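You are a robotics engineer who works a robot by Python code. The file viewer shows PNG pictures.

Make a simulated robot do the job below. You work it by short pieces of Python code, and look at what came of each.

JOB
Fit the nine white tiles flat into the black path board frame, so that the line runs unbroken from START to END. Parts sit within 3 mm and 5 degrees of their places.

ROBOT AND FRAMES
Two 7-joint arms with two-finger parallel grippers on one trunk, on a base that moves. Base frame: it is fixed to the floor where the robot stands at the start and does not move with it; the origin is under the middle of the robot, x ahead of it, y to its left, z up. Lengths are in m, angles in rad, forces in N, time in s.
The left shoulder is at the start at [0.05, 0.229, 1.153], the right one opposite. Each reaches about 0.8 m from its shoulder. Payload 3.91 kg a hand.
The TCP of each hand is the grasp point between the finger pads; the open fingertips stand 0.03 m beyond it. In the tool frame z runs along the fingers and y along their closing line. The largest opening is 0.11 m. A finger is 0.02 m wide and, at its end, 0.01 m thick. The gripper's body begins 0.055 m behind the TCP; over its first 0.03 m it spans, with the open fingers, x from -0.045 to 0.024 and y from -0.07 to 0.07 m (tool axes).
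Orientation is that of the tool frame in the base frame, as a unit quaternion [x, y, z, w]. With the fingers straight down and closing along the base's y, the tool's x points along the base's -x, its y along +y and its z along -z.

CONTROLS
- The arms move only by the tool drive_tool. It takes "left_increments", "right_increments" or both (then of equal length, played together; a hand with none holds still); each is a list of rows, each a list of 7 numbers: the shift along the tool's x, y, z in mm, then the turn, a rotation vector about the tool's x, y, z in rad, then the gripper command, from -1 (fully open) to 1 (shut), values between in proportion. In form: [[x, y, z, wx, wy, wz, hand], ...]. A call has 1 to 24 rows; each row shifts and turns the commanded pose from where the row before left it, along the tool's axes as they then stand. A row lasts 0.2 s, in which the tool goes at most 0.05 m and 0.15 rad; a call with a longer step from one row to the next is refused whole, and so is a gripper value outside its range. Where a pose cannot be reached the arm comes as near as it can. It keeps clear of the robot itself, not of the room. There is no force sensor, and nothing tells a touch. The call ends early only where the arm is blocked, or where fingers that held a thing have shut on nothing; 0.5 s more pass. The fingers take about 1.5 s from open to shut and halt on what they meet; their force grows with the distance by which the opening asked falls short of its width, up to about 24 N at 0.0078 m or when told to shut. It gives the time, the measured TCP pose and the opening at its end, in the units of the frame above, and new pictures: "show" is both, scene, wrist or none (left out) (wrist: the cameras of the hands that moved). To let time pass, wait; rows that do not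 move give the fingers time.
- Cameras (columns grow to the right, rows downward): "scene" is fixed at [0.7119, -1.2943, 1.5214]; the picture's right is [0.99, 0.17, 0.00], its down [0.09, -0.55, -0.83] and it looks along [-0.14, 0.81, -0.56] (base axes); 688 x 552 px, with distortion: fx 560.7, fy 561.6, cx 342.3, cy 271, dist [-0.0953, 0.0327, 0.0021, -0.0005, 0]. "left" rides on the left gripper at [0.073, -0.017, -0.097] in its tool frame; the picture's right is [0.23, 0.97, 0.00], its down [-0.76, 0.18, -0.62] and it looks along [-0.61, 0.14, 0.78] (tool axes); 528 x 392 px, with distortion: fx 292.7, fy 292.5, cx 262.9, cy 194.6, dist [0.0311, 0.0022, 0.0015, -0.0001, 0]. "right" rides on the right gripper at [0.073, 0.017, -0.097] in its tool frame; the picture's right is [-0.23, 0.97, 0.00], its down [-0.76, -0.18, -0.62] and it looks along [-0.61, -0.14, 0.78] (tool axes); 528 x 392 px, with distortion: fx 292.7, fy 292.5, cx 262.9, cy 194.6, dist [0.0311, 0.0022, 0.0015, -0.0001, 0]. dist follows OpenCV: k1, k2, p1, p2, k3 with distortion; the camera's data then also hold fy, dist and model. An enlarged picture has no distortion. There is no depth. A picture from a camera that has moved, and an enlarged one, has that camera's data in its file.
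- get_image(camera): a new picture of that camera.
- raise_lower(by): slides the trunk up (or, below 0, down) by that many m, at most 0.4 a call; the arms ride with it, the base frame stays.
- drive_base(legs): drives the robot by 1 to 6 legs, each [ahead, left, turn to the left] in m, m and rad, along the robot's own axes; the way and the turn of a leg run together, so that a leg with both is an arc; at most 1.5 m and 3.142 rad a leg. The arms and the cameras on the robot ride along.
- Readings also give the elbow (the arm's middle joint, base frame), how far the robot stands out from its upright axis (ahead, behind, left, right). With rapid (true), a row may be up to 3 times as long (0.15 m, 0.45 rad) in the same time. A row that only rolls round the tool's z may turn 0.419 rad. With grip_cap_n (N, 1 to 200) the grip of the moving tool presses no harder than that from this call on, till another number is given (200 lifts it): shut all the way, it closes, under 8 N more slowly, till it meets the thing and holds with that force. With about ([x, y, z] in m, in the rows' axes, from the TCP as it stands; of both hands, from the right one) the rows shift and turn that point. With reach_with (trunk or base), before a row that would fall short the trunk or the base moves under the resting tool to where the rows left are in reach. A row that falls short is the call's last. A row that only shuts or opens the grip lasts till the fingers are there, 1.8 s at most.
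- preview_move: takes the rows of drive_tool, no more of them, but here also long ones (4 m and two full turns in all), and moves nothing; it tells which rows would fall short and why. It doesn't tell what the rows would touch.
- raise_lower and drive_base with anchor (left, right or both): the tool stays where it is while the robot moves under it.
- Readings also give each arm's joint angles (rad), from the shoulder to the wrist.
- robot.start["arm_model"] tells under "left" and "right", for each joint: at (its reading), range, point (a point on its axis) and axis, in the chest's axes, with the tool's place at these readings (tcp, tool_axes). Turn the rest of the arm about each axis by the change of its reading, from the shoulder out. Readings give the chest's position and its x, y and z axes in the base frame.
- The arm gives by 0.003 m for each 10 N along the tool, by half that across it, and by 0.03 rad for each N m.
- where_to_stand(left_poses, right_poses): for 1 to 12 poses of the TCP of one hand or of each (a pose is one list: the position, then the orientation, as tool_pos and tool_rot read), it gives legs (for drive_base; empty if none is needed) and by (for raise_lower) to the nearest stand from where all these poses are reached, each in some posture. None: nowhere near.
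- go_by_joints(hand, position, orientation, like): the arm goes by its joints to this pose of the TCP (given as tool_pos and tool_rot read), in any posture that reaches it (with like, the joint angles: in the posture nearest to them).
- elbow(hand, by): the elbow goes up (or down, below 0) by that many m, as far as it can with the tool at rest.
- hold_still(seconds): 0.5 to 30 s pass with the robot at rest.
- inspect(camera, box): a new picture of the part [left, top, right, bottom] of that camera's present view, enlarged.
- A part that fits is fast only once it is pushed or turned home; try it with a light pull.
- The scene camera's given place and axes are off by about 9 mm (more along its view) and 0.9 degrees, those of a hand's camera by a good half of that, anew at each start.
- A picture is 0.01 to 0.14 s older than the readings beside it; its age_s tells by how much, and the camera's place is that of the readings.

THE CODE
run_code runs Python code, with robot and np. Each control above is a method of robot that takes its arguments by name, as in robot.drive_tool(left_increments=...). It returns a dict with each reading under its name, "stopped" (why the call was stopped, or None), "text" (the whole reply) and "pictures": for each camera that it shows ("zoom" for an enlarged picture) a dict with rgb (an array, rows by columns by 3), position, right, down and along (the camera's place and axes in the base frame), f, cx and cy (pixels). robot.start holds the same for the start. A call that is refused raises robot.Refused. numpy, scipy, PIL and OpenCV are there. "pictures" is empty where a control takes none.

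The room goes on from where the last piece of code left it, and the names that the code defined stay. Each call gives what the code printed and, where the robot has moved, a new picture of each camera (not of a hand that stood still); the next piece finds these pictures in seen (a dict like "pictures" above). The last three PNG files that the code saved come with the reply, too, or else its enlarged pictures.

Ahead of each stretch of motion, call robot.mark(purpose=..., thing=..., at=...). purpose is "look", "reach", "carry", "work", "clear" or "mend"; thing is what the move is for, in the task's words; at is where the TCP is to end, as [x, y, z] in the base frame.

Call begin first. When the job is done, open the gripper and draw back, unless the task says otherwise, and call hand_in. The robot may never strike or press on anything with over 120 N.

Request:
begin()

```text
The code runs in /workdir/runs/start0.
time_s: 0.0
left_tool_pos: [0.4165, -0.0234, 1.1864]
left_tool_rot: [0.0, 1.0, 0.0, 0.0]
left_grip_width: 0.11
left_joint angles: [1.979, 0.127, -1.379, 1.374, -1.204, 1.873, -1.799]
left_elbow: [0.3321, 0.2499, 1.2825]
right_tool_pos: [0.2657, -0.4, 1.1408]
right_tool_rot: [0.0, 1.0, 0.0, 0.0]
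right_grip_width: 0.1103
right_joint angles: [0.614, 1.983, -0.175, 2.14, 2.119, -1.765, 0.459]
right_elbow: [-0.0066, -0.5172, 1.2646]
trunk travel left (down, up): [-0.373, 0.13]
robot x, y, heading: [-0.0007, 0.0003, 0.001]
stands out: [0.461, 0.295, 0.312, 0.586]
chest position: [-0.0022, -0.0014, 1.1517]
chest axes: [[1.0, 0.0, 0.0], [0.0, 1.0, 0.0], [0.0, 0.0, 1.0]]
at 0 s; pictures: scene, right, left
```

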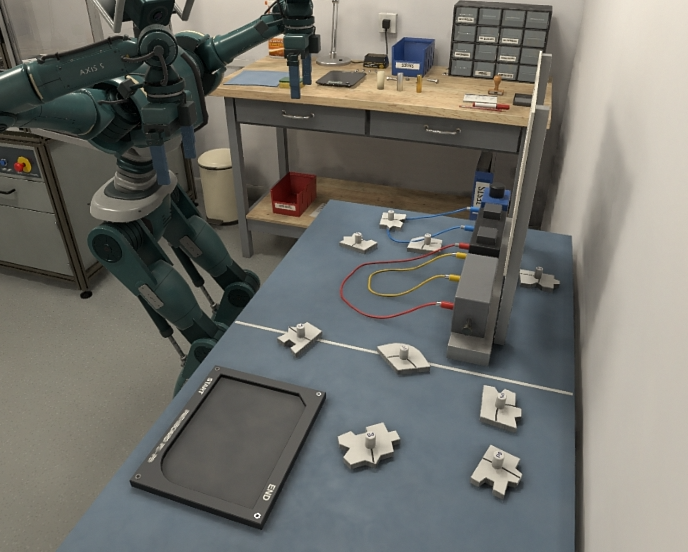

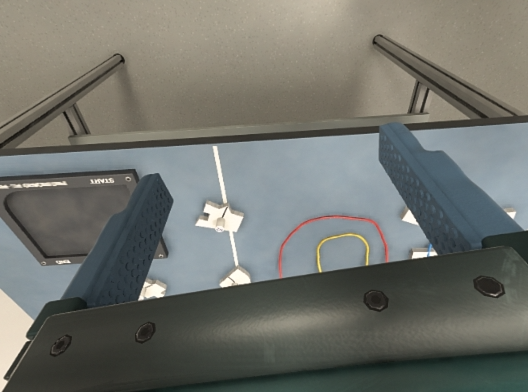

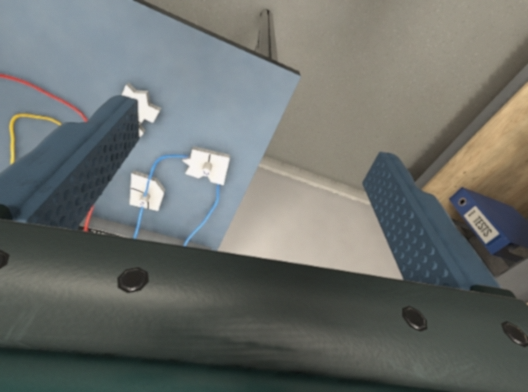

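```python
import json
print({k:(v if k not in ('pictures','text') else None) for k,v in robot.start.items()})
for k,p in robot.start['pictures'].items():
    print(k,{a:(b if a!='rgb' else b.shape) for a,b in p.items()})
r=robot.inspect(camera='scene',box=[320,180,580,340])
print({a:(b if a!='rgb' else b.shape) for a,b in r['pictures']['zoom'].items()})
r=robot.inspect(camera='scene',box=[120,340,350,540])
r=robot.inspect(camera='scene',box=[320,320,560,520])
```

```text
{'stopped': None, 'text': None, 'time_s': 0.0, 'left_tool_pos': [0.4165, -0.0234, 1.1864], 'left_tool_rot': [0.0, 1.0, 0.0, 0.0], 'left_grip_width': 0.11, 'left_joint angles': [1.979, 0.127, -1.379, 1.374, -1.204, 1.873, -1.799], 'left_elbow': [0.3321, 0.2499, 1.2825], 'right_tool_pos': [0.2657, -0.4, 1.1408], 'right_tool_rot': [0.0, 1.0, 0.0, 0.0], 'right_grip_width': 0.1103, 'right_joint angles': [0.614, 1.983, -0.175, 2.14, 2.119, -1.765, 0.459], 'right_elbow': [-0.0066, -0.5172, 1.2646], 'trunk travel left (down, up)': [-0.373, 0.13], 'robot x, y, heading': [-0.0007, 0.0003, 0.001], 'stands out': [0.461, 0.295, 0.312, 0.586], 'chest position': [-0.0022, -0.0014, 1.1517], 'chest axes': [[1.0, 0.0, 0.0], [0.0, 1.0, 0.0], [0.0, 0.0, 1.0]], 'pictures': None, 'arm_model': {'left': {'at': [1.97851, 0.12793, -1.37846, 1.3734, -1.2048, 1.87326, -1.80013], 'range': [[-1.15192, 2.96706], [-0.40143, 2.56563], [-2.56563, 2.56563], [0.03491, 2.51327], [-2.86234, 2.86234], [-2.00713, 2.00713], [-3.00197, 3.00197]], 'point': [[0.05, 0.1646, 0.0], [0.05, 0.229, 0.0], [0.1347, 0.2409, 0.0366], [0.333, 0.2491, 0.1264], [0.3716, 0.1661, 0.1618], [0.4158, -0.0235, 0.2226], [0.4158, -0.0235, 0.1676]], 'axis': [[0.0, -1.0, 0.0], [-0.3965, 0.0, 0.918], [-0.9105, -0.1275, -0.3933], [0.4116, -0.1896, -0.8914], [-0.2169, 0.9296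, -0.2979], [0.9738, 0.2272, -0.0001], [0.0001, 0.0, 1.0]], 'slides': [False, False, False, False, False, False, False], 'tcp': [0.4158, -0.0235, 0.0326], 'tool_axes': [[-1.0, 0.0001, 0.0001], [0.0001, 1.0, 0.0], [-0.0001, 0.0, -1.0]]}, 'right': {'at': [0.61453, 1.98234, -0.17418, 2.13925, 2.11883, -1.7654, 0.45902], 'range': [[-1.15192, 2.96706], [-0.40143, 2.56563], [-2.56563, 2.56563], [0.03491, 2.51327], [-2.86234, 2.86234], [-2.00713, 2.00713], [-3.00197, 3.00197]], 'point': [[0.05, -0.1646, 0.0], [0.05, -0.229, 0.0], [0.0286, -0.3142, 0.0304], [-0.0036, -0.5145, 0.1101], [0.0866, -0.489, 0.1388], [0.2661, -0.4002, 0.1783], [0.266, -0.4002, 0.1233]], 'axis': [[0.0, -1.0, 0.0], [-0.8171, 0.0, -0.5765], [-0.2306, -0.9165, 0.3268], [-0.3788, 0.3939, 0.8375], [0.8795, 0.4349, 0.1932], [0.4433, -0.8964, 0.0], [-0.0001, -0.0001, -1.0]], 'slides': [False, False, False, False, False, False, False], 'tcp': [0.266, -0.4002, -0.0117], 'tool_axes': [[-1.0, -0.0002, 0.0001], [-0.0002, 1.0, -0.0001], [-0.0001, -0.0001, -1.0]]}}}
scene {'position': array([ 0.7119, -1.2943,  1.5214]), 'right': array([0.9859, 0.1675, 0.    ]), 'down': array([ 0.0942, -0.5547, -0.8267]), 'along': array([-0.1385,  0.815 , -0.5627]), 'f': 560.7, 'cx': 342.3, 'cy': 271.0, 'fy': 561.6, 'dist': array([-0.0953,  0.0327,  0.0021, -0.0005,  0.    ]), 'model': 'radial', 'age_s': 0.095, 'rgb': (552, 688, 3)}
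right {'position': array([ 0.1929, -0.3838,  1.2382]), 'right': array([2.263e-01, 9.741e-01, 8.000e-04]), 'down': array([ 0.7616, -0.1775,  0.6232]), 'along': array([ 0.6072, -0.1404, -0.782 ]), 'f': 292.7, 'cx': 262.9, 'cy': 194.6, 'fy': 292.5, 'dist': array([ 0.0311,  0.0022,  0.0015, -0.0001,  0.    ]), 'model': 'radial', 'age_s': 0.101, 'rgb': (392, 528, 3)}
left {'position': array([ 0.3423, -0.0406,  1.2829]), 'right': array([-2.268e-01,  9.740e-01,  2.000e-04]), 'down': array([0.762 , 0.1773, 0.6229]), 'along': array([ 0.6066,  0.1414, -0.7823]), 'f': 292.7, 'cx': 262.9, 'cy': 194.6, 'fy': 292.5, 'dist': array([ 0.0311,  0.0022,  0.0015, -0.0001,  0.    ]), 'model': 'radial', 'age_s': 0.089, 'rgb': (392, 528, 3)}
{'position': array([ 0.7119, -1.2943,  1.5214]), 'right': array([0.9859, 0.1675, 0.    ]), 'down': array([ 0.0942, -0.5547, -0.8267]), 'along': array([-0.1385,  0.815 , -0.5627]), 'f': 1455.5, 'cx': 57.9, 'cy': 303.8, 'age_s': 0.095, 'rgb': (548, 688, 3)}
at 0 s; pictures: 002_zoom.png, 003_zoom.png, 004_zoom.png
```

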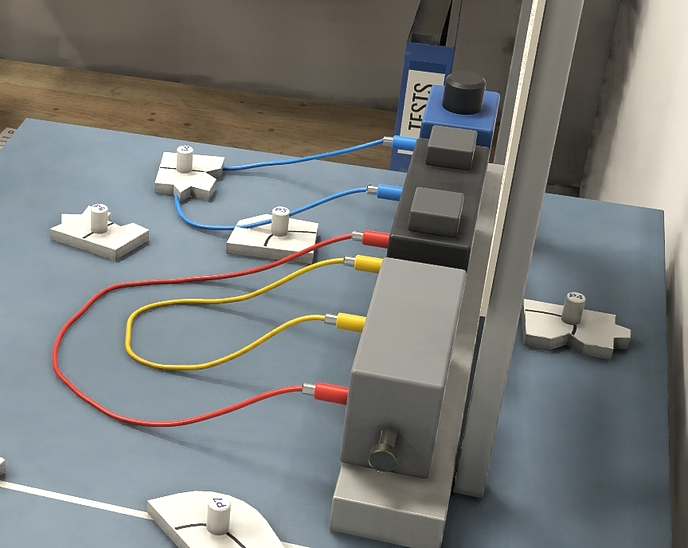

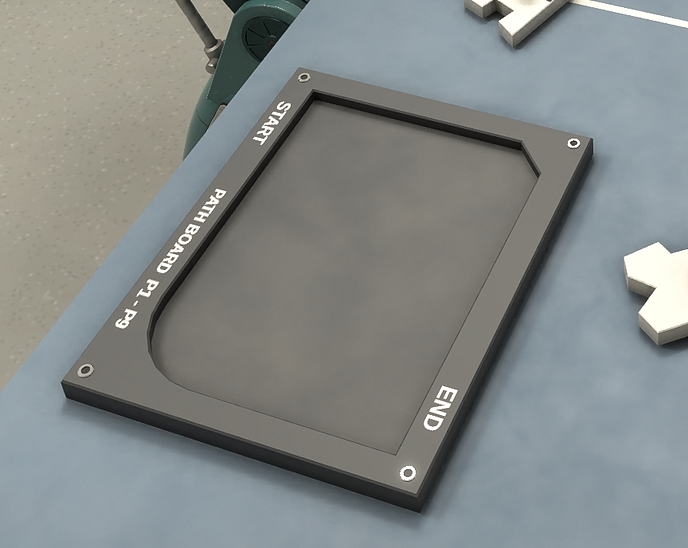

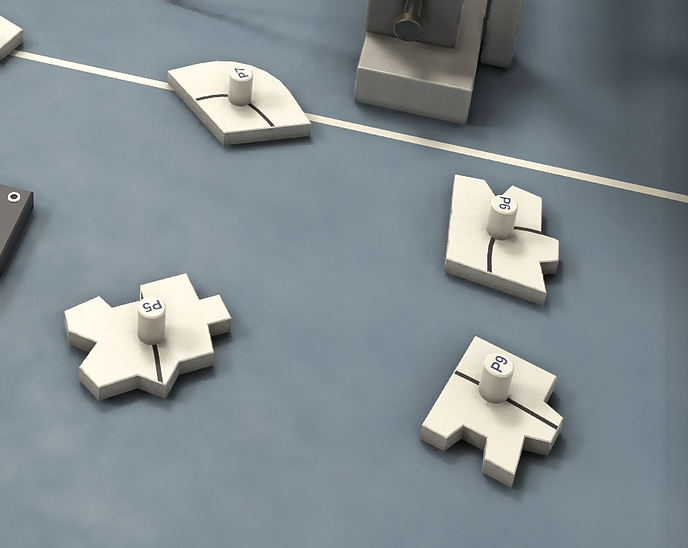

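```python
from PIL import Image
import cv2
tiles_px={'a':(392,219),'b':(358,241),'c':(425,243),'d':(539,278),'e':(300,337),'P7':(403,358),'P6':(500,406),'P5':(369,444),'P9':(497,469)}
Z={}
for k,(u,v) in tiles_px.items():
    r=robot.inspect(camera='scene',box=[u-50,v-40,u+50,v+40])
    Z[k]=r['pictures']['zoom']
    print(k,Z[k]['f'],Z[k]['cx'],Z[k]['cy'],Z[k]['rgb'].shape)
def montage(ims,n):
    rows=[]
    while len(ims)%n: ims.append(np.zeros_like(ims[0]))
    for i in range(0,len(ims),n): rows.append(np.hstack(ims[i:i+n]))
    return np.vstack(rows)
Image.fromarray(montage([Z[k]['rgb'] for k in ['a','b','c','d']],2)).save('m1.png')
Image.fromarray(montage([Z[k]['rgb'] for k in ['e','P7','P6','P5']],2)).save('m2.png')
Image.fromarray(Z['P9']['rgb']).save('m3.png')
```

```text
a 3816.4 3.2 629.5 (548, 688, 3)
b 3832.9 235.8 479.3 (548, 688, 3)
c 3816.4 -222.5 466.0 (548, 688, 3)
d 3716.2 -978.9 228.4 (548, 688, 3)
e 3824.7 633.8 -177.4 (548, 688, 3)
P7 3804.2 -71.0 -318.3 (548, 688, 3)
P6 3712.9 -716.9 -631.5 (548, 688, 3)
P5 3744.1 162.8 -890.5 (548, 688, 3)
P9 3633.3 -680.5 -1031.5 (548, 688, 3)
at 0 s; pictures: m1.png, m2.png, m3.png
```

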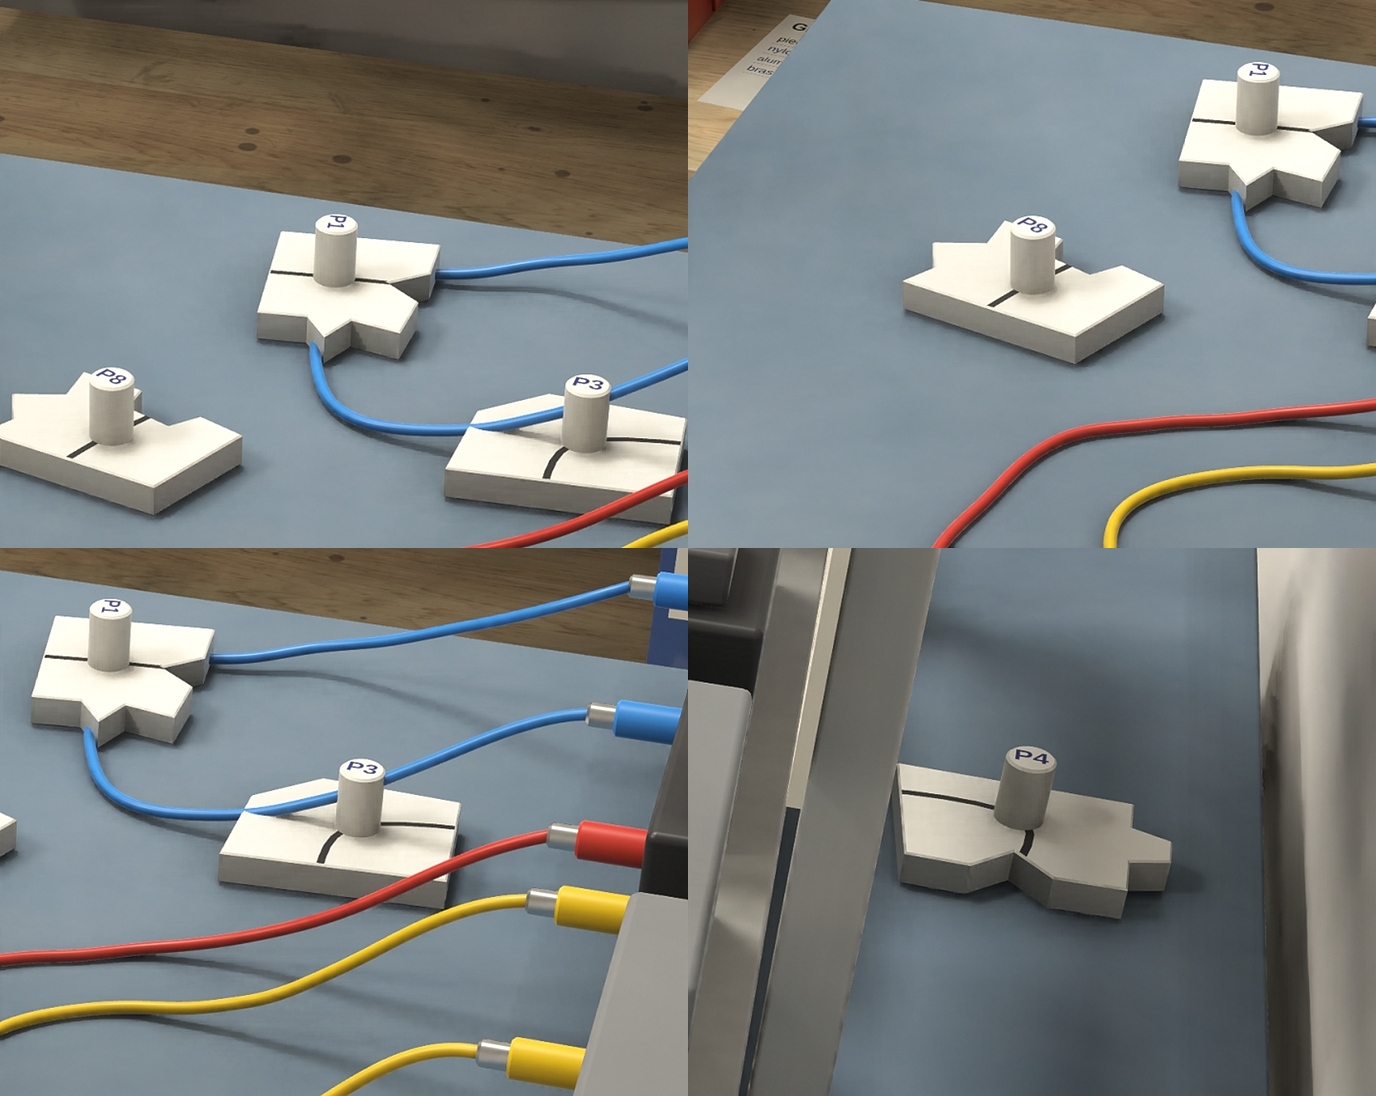

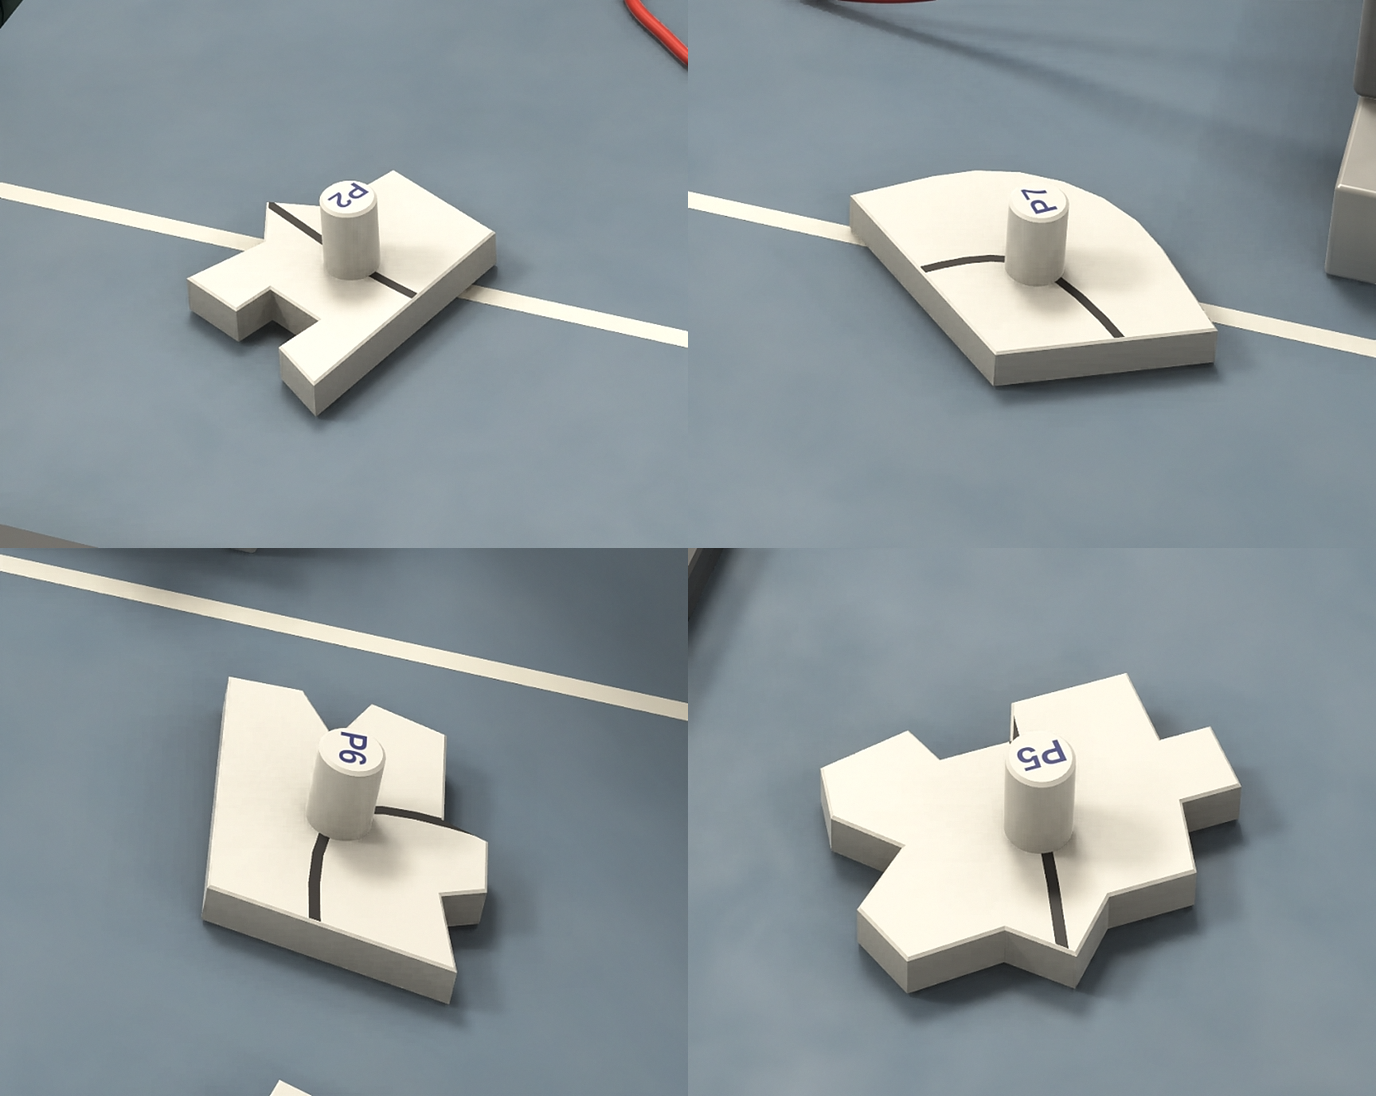

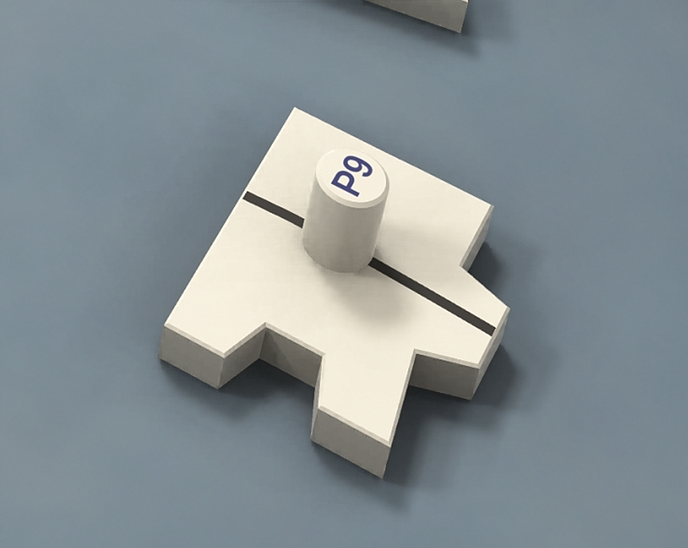

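```python
r=robot.inspect(camera='left',box=[100,70,260,250]); ZL0=r['pictures']['zoom']
print(r['text'])
r=robot.inspect(camera='right',box=[0,140,180,300]); ZR0=r['pictures']['zoom']
r=robot.inspect(camera='right',box=[170,170,290,300]); ZR1=r['pictures']['zoom']
for z in (ZL0,ZR0,ZR1): print({a:(b if a!='rgb' else b.shape) for a,b in z.items()})
```

```text
2.19 times; it has an f, cx and cy of its own
{'position': array([ 0.3423, -0.0406,  1.2829]), 'right': array([-2.268e-01,  9.740e-01,  2.000e-04]), 'down': array([0.762 , 0.1773, 0.6229]), 'along': array([ 0.6066,  0.1414, -0.7823]), 'f': 640.4, 'cx': 443.6, 'cy': 271.6, 'age_s': 0.089, 'rgb': (393, 528, 3)}
{'position': array([ 0.1929, -0.3838,  1.2382]), 'right': array([2.263e-01, 9.741e-01, 8.000e-04]), 'down': array([ 0.7616, -0.1775,  0.6232]), 'along': array([ 0.6072, -0.1404, -0.782 ]), 'f': 722.6, 'cx': 646.3, 'cy': 134.5, 'age_s': 0.101, 'rgb': (393, 528, 3)}
{'position': array([ 0.1929, -0.3838,  1.2382]), 'right': array([2.263e-01, 9.741e-01, 8.000e-04]), 'down': array([ 0.7616, -0.1775,  0.6232]), 'along': array([ 0.6072, -0.1404, -0.782 ]), 'f': 887.9, 'cx': 363.3, 'cy': 74.5, 'age_s': 0.101, 'rgb': (393, 528, 3)}
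at 0 s; pictures: 014_zoom.png, 015_zoom.png, 016_zoom.png
```

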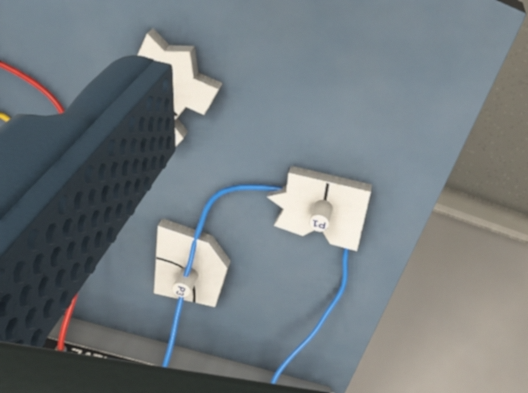

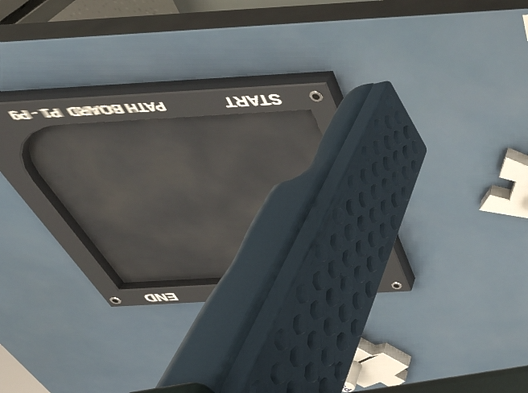

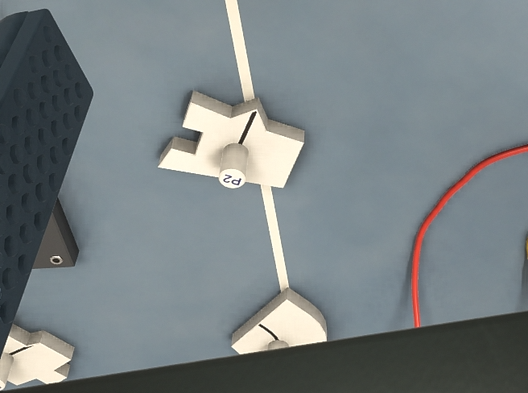

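```python
def cam_R(p): return np.stack([p['right'],p['down'],p['along']],1)  # cam->base
def ray(p,u,v):
    fy=p.get('fy',p['f'])
    if 'dist' in p and p['dist'] is not None:
        K=np.array([[p['f'],0,p['cx']],[0,fy,p['cy']],[0,0,1.]])
        x,y=cv2.undistortPoints(np.array([[[u,v]]],float),K,np.array(p['dist'],float))[0,0]
    else: x,y=(u-p['cx'])/p['f'],(v-p['cy'])/fy
    d=cam_R(p)@np.array([x,y,1.]); return np.array(p['position'],float),d/np.linalg.norm(d)
def onz(p,u,v,z):
    o,d=ray(p,u,v); return o+d*(z-o[2])/d[2]
def proj(p,P):
    P=np.atleast_2d(P); c=(P-p['position'])@cam_R(p)
    x=c[:,0]/c[:,2]; y=c[:,1]/c[:,2]
    if 'dist' in p and p['dist'] is not None:
        k1,k2,p1,p2,k3=p['dist']; r2=x*x+y*y; s=1+k1*r2+k2*r2*r2+k3*r2**3
        x,y=x*s+2*p1*x*y+p2*(r2+2*x*x), y*s+p1*(r2+2*y*y)+2*p2*x*y
    return np.stack([p['f']*x+p['cx'],p.get('fy',p['f'])*y+p['cy']],1)
def tri(obs):
    A=np.zeros((3,3));b=np.zeros(3);rs=[]
    for p,u,v in obs:
        o,d=ray(p,u,v);M=np.eye(3)-np.outer(d,d);A+=M;b+=M@o;rs.append((o,M))
    P=np.linalg.solve(A,b); return P,[round(1000*np.linalg.norm(M@(P-o)),1) for o,M in rs]
np.set_printoptions(precision=4,suppress=True,linewidth=160)
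S0=robot.start['pictures']['scene']
print('P2 knob',tri([(Z['e'],349,198),(ZR1,232,180)]))
print('P1 knob',tri([(Z['a'],336,224),(ZL0,319,223)]))
print('P3 knob',tri([(Z['a'],588,384),(ZL0,182,290)]))
ZF=robot.inspect(camera='scene',box=[120,340,350,540])['pictures']['zoom']
print('screw start',tri([(ZF,304,77),(ZR0,316,96)]))
print('screw end',tri([(ZF,407,472),(ZR0,116,300)]))
print('screw chamf',tri([(ZF,574,143),(ZR0,397,285)]))
print('P2 corner',tri([(Z['e'],314,385),(ZR1,159,167)]))
print('P2 corner',tri([(Z['e'],495,234),(ZR1,285,187)]))
```

```text
P2 knob (array([ 0.5162, -0.5411,  0.882 ]), [np.float64(9.7), np.float64(9.7)])
P1 knob (array([ 0.63  , -0.0726,  0.8721]), [np.float64(5.1), np.float64(5.1)])
P3 knob (array([ 0.7231, -0.1756,  0.874 ]), [np.float64(3.9), np.float64(3.9)])
screw start (array([ 0.3988, -0.6541,  0.8615]), [np.float64(9.0), np.float64(9.0)])
screw end (array([ 0.5426, -0.9066,  0.8672]), [np.float64(7.9), np.float64(7.9)])
screw chamf (array([ 0.5774, -0.6806,  0.8641]), [np.float64(8.8), np.float64(8.8)])
P2 corner (array([ 0.5177, -0.5895,  0.8596]), [np.float64(9.5), np.float64(9.5)])
P2 corner (array([ 0.5506, -0.5218,  0.8589]), [np.float64(9.8), np.float64(9.8)])
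at 0 s; pictures: 017_zoom.png
```

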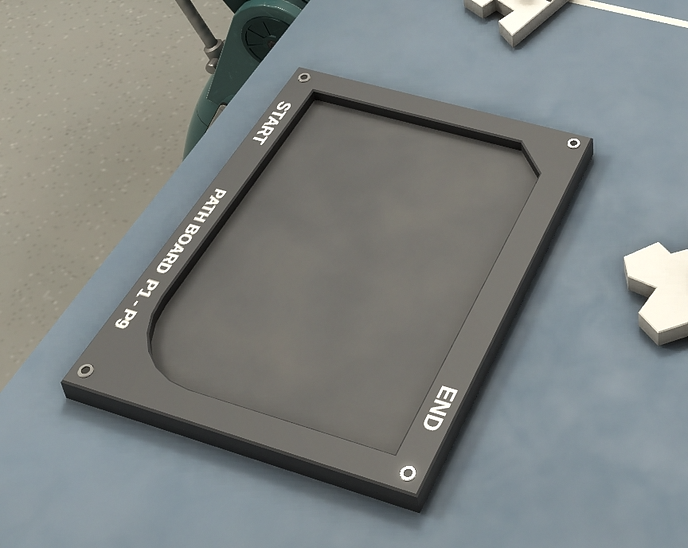

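```python
def rectify(p,z,x0,x1,y0,y1,res):
    # top view: up = +x, left = +y
    xs=np.arange(x1,x0,-res); ys=np.arange(y1,y0,-res)
    X,Y=np.meshgrid(xs,ys,indexing='ij')
    uv=proj(p,np.stack([X.ravel(),Y.ravel(),np.full(X.size,z)],1)).astype(np.float32)
    return cv2.remap(p['rgb'],uv[:,0].reshape(X.shape),uv[:,1].reshape(X.shape),cv2.INTER_CUBIC)
im=rectify(S0,0.86,0.25,1.15,-1.1,0.15,0.001)
im=np.ascontiguousarray(im)
for x in np.arange(0.3,1.15,0.1):
    r_=int((1.15-x)/0.001); cv2.line(im,(0,r_),(im.shape[1],r_),(255,255,0),1); cv2.putText(im,f'{x:.1f}',(2,r_-2),0,0.5,(255,255,0),1)
for y in np.arange(-1.0,0.15,0.1):
    c_=int((0.15-y)/0.001); cv2.line(im,(c_,0),(c_,im.shape[0]),(255,255,0),1); cv2.putText(im,f'{y:.1f}',(c_+2,12),0,0.5,(255,255,0),1)
Image.fromarray(im).save('top.png')
names={'a':'P1','b':'P8','c':'P3','d':'P4','e':'P2','P7':'P7','P6':'P6','P5':'P5','P9':'P9'}
ZS={names[k]:Z[k] for k in Z}
ims=[];C0={}
for k in sorted(ZS):
    kk=[a for a in names if names[a]==k][0]
    c=onz(S0,*tiles_px[kk],0.86); C0[k]=c
    ims.append(rectify(ZS[k],0.86,c[0]-0.06,c[0]+0.06,c[1]-0.06,c[1]+0.06,0.0003)[:400,:400])
    print(k,c)
Image.fromarray(montage(ims,3)).save('tiles.png')
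```

```text
P1 [ 0.6307 -0.0948  0.86  ]
P2 [ 0.5096 -0.5556  0.86  ]
P3 [ 0.7152 -0.1937  0.86  ]
P4 [ 0.9575 -0.2927  0.86  ]
P5 [ 0.6619 -0.7687  0.86  ]
P6 [ 0.8549 -0.6638  0.86  ]
P7 [ 0.6958 -0.5793  0.86  ]
P8 [ 0.564  -0.2109  0.86  ]
P9 [ 0.8444 -0.7835  0.86  ]
at 0 s; pictures: top.png, tiles.png
```

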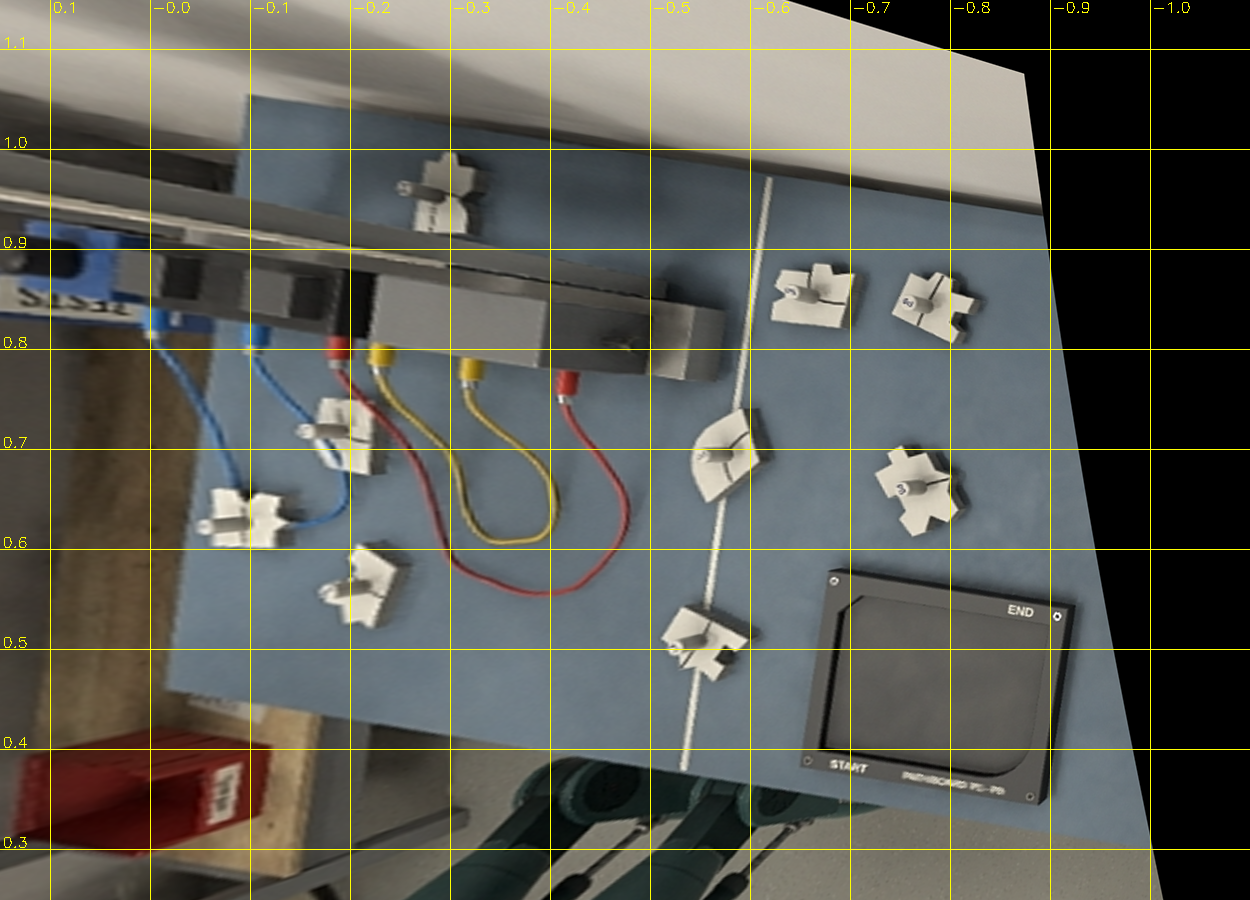

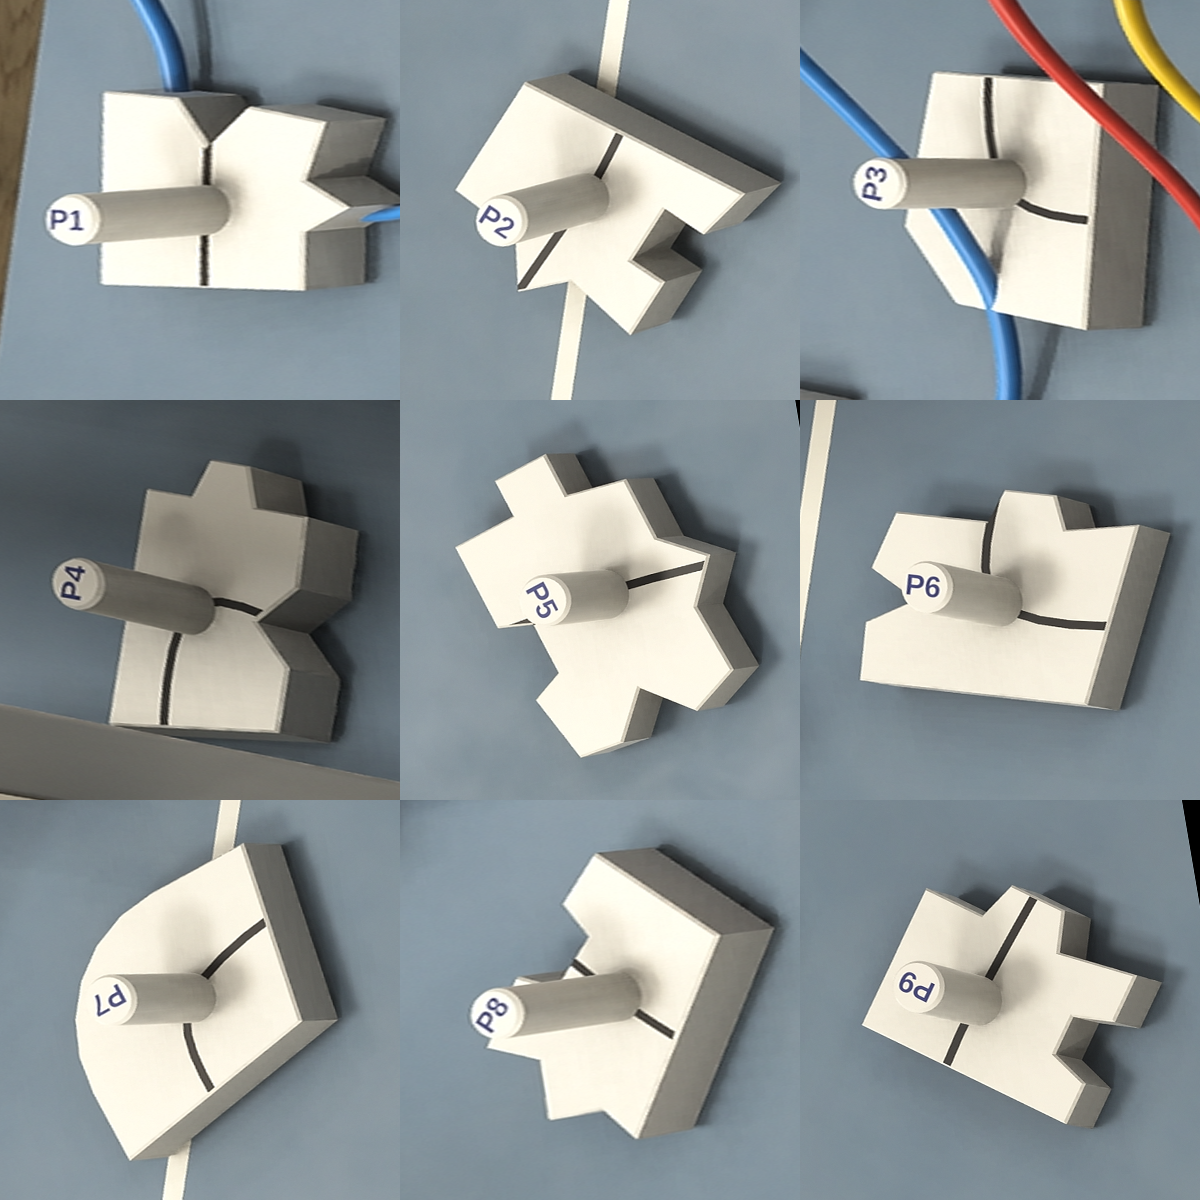

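```python
ZA=robot.inspect(camera='scene',box=[420,30,688,240])['pictures']['zoom']
ZB=robot.inspect(camera='scene',box=[420,190,660,390])['pictures']['zoom']
ZC=robot.inspect(camera='scene',box=[0,0,400,420])['pictures']['zoom']
```

```text
at 0 s; pictures: 018_zoom.png, 019_zoom.png, 020_zoom.png
```

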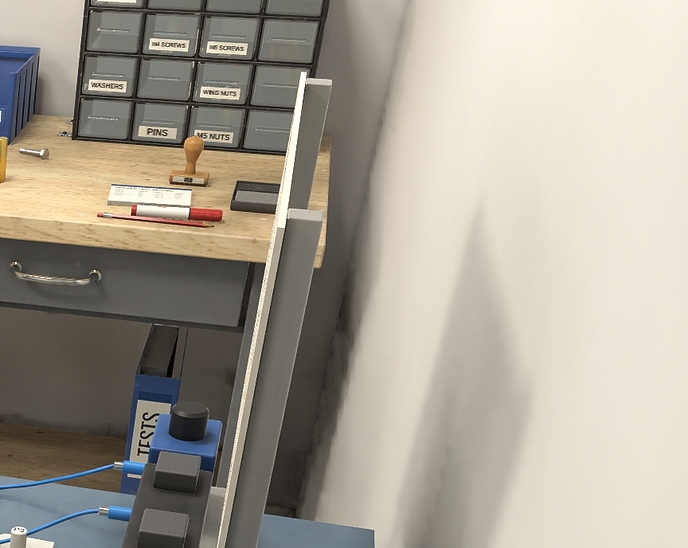

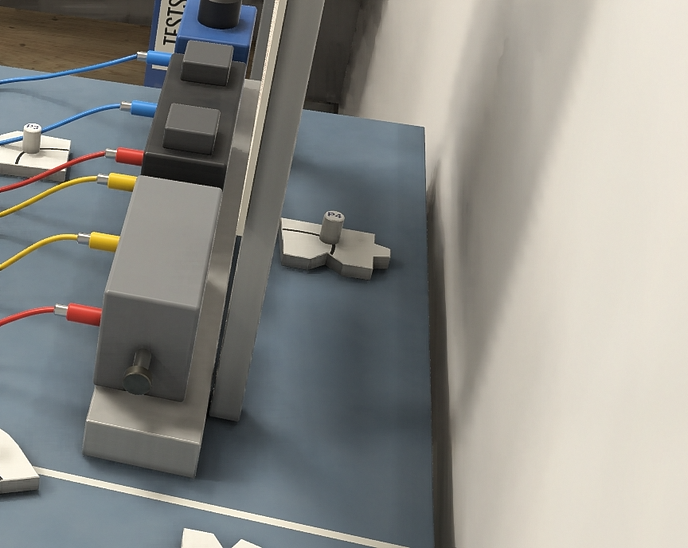

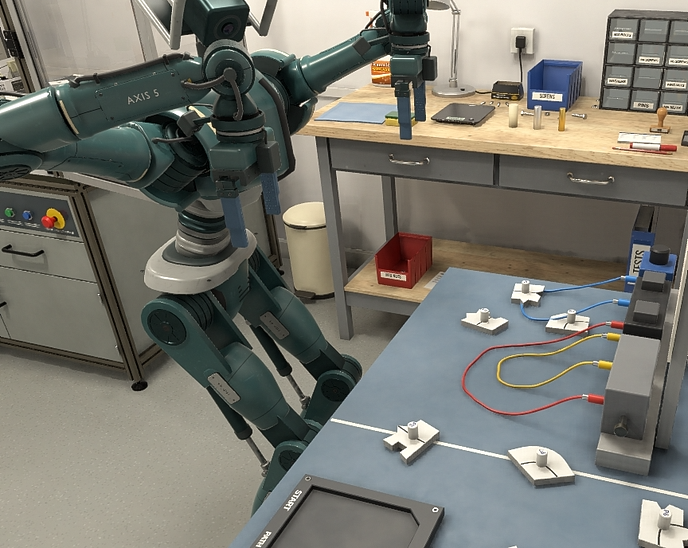

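```python
zt=0.85
def height_over(p,u,v,xy):
    o,d=ray(p,u,v); t=((np.array(xy)-o[:2])@d[:2])/(d[:2]@d[:2]); return o+t*d
pb1=onz(ZB,211,417,zt);pb2=onz(ZB,240,421,zt);print('post base',pb1,pb2)
pt=height_over(ZA,288,219,pb1[:2]);print('post top',pt, height_over(ZA,321,221,pb2[:2]))
print('far post top',onz(ZA,305,85,pt[2]),onz(ZA,331,80,pt[2]),onz(ZA,301,72,pt[2]), 'panel near',onz(ZA,276,228,pt[2]))
print('table far-left corner',onz(ZB,424,127,zt),'far edge',onz(ZB,436,547,zt))
print('table near-left',onz(S0,329,200,zt),onz(S0,57,551,zt))
print('plinth',onz(ZB,83,456,zt),onz(ZB,195,478,zt))
print('bench legs floor',onz(S0,247,256,0),'bin',onz(S0,225,224,0),'machine foot',onz(S0,86,297,0))
print('bench top', onz(S0,210,94,0.85),onz(S0,548,127,0.85),height_over(S0,228,97,onz(S0,247,256,0)[:2]))
print('wall floor',onz(ZA,314,520,0),onz(ZA,345,335,0))
print('P4 knob base',onz(ZS['P4'],1019-688,813-548,0.86))
R0=robot.start['pictures']['right'];L0=robot.start['pictures']['left']
print('table legs',onz(R0,120,58,0),onz(R0,378,40,0),onz(L0,265,12,0),'corner',onz(L0,299,76,zt), 'wall base',onz(L0,262,165,0),onz(L0,365,203,0))
print('table edge R',onz(R0,0,156,zt),onz(R0,527,122,zt))
```

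```text
post base [ 0.855  -0.5047  0.85  ] [ 0.874  -0.5056  0.85  ]
post top [ 0.85   -0.5038  1.2784] [ 0.8679 -0.5044  1.2784]
far post top [ 0.901  -0.1712  1.2784] [ 0.9229 -0.151   1.2784] [ 0.9035 -0.1269  1.2784] panel near [ 0.8416 -0.5212  1.2784]
table far-left corner [ 1.0618 -0.0814  0.85  ] far edge [ 0.9832 -0.6023  0.85  ]
table near-left [ 0.457  -0.0022  0.85  ] [ 0.2974 -0.9969  0.85  ]
plinth [ 0.7707 -0.5575  0.85  ] [ 0.8417 -0.566   0.85  ]
bench legs floor [-0.158   0.9613  0.    ] bin [-0.3794  1.2559  0.    ] machine foot [-0.789   0.5049  0.    ]
bench top [-0.2011  0.8538  0.85  ] [1.1115 0.6907 0.85  ] [-0.1654  0.9584  0.8073]
wall floor [1.3807 1.477  0.    ] [1.613 2.594 0.   ]
P4 knob base [ 0.9551 -0.2879  0.86  ]
table legs [ 0.3625 -0.9946  0.    ] [ 0.5248 -0.0138  0.    ] [0.4892 0.0019 0.    ] corner [0.4557 0.0387 0.85  ] wall base [1.1469 0.1422 0.    ] [1.2643 0.7731 0.    ]
table edge R [ 0.3323 -0.82    0.85  ] [ 0.4514 -0.0679  0.85  ]
at 0 s; pictures: none, as the robot has not moved
```

```python
import time
def mosaic(cam,box,step,F):
    l,t,r_,b=box; sw,sh=step
    W0,H0=(688,552) if cam=='scene' else (528,392)
    nx=max(1,int(np.ceil((r_-l-sw)/(sw*0.88)))+1); ny=max(1,int(np.ceil((b-t-sh)/(sh*0.88)))+1)
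    zs=[]
    for y in np.linspace(t,b-sh,ny):
        for x in np.linspace(l,r_-sw,nx):
            zs.append(robot.inspect(camera=cam,box=[int(x),int(y),int(x)+sw,int(y)+sh])['pictures']['zoom'])
    x0=min(-z['cx']/z['f'] for z in zs);x1=max((z['rgb'].shape[1]-z['cx'])/z['f'] for z in zs)
    y0=min(-z['cy']/z['f'] for z in zs);y1=max((z['rgb'].shape[0]-z['cy'])/z['f'] for z in zs)
    cx,cy=-x0*F,-y0*F;W,H=int((x1-x0)*F),int((y1-y0)*F)
    acc=np.zeros((H,W,3),np.float32);ws=np.zeros((H,W),np.float32)
    for z in zs:
        s=F/z['f'];h,w=z['rgb'].shape[:2]
        ox,oy=cx-s*z['cx'],cy-s*z['cy']
        X0,Y0=max(0,int(ox)-1),max(0,int(oy)-1);X1,Y1=min(W,int(ox+s*w)+2),min(H,int(oy+s*h)+2)
        M=np.array([[s,0,ox-X0],[0,s,oy-Y0]])
        wt=np.minimum.outer(np.minimum(np.arange(h),np.arange(h)[::-1]),np.minimum(np.arange(w),np.arange(w)[::-1])).astype(np.float32)
        wt=np.clip(wt-2,0,30)
        a=cv2.warpAffine(z['rgb'].astype(np.float32),M,(X1-X0,Y1-Y0),flags=cv2.INTER_CUBIC,borderMode=cv2.BORDER_REPLICATE)
        w_=cv2.warpAffine(wt,M,(X1-X0,Y1-Y0))
        acc[Y0:Y1,X0:X1]+=a*w_[...,None];ws[Y0:Y1,X0:X1]+=w_
    out={k:zs[0][k] for k in ('position','right','down','along')}
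    out.update(f=F,cx=cx,cy=cy,rgb=np.clip(acc/np.maximum(ws,1e-6)[...,None],0,255).astype(np.uint8))
    return out
t0=time.time()
M0=mosaic('scene',[0,0,688,552],(114,91),3360.)
print(time.time()-t0,M0['rgb'].shape)
ML0=mosaic('left',[0,0,528,310],(132,98),1170.)
MR0=mosaic('right',[0,0,528,310],(132,98),1170.)
print(time.time()-t0)
Image.fromarray(cv2.resize(M0['rgb'],None,fx=1/3,fy=1/3,interpolation=cv2.INTER_AREA)).save('m0.png')
Image.fromarray(cv2.resize(ML0['rgb'],None,fx=2/3,fy=2/3,interpolation=cv2.INTER_AREA)).save('ml0.png')
Image.fromarray(cv2.resize(MR0['rgb'],None,fx=2/3,fy=2/3,interpolation=cv2.INTER_AREA)).save('mr0.png')
```

```text
27.540346384048462 (3481, 4352, 3)
42.69745397567749
at 0 s; pictures: m0.png, ml0.png, mr0.png
```

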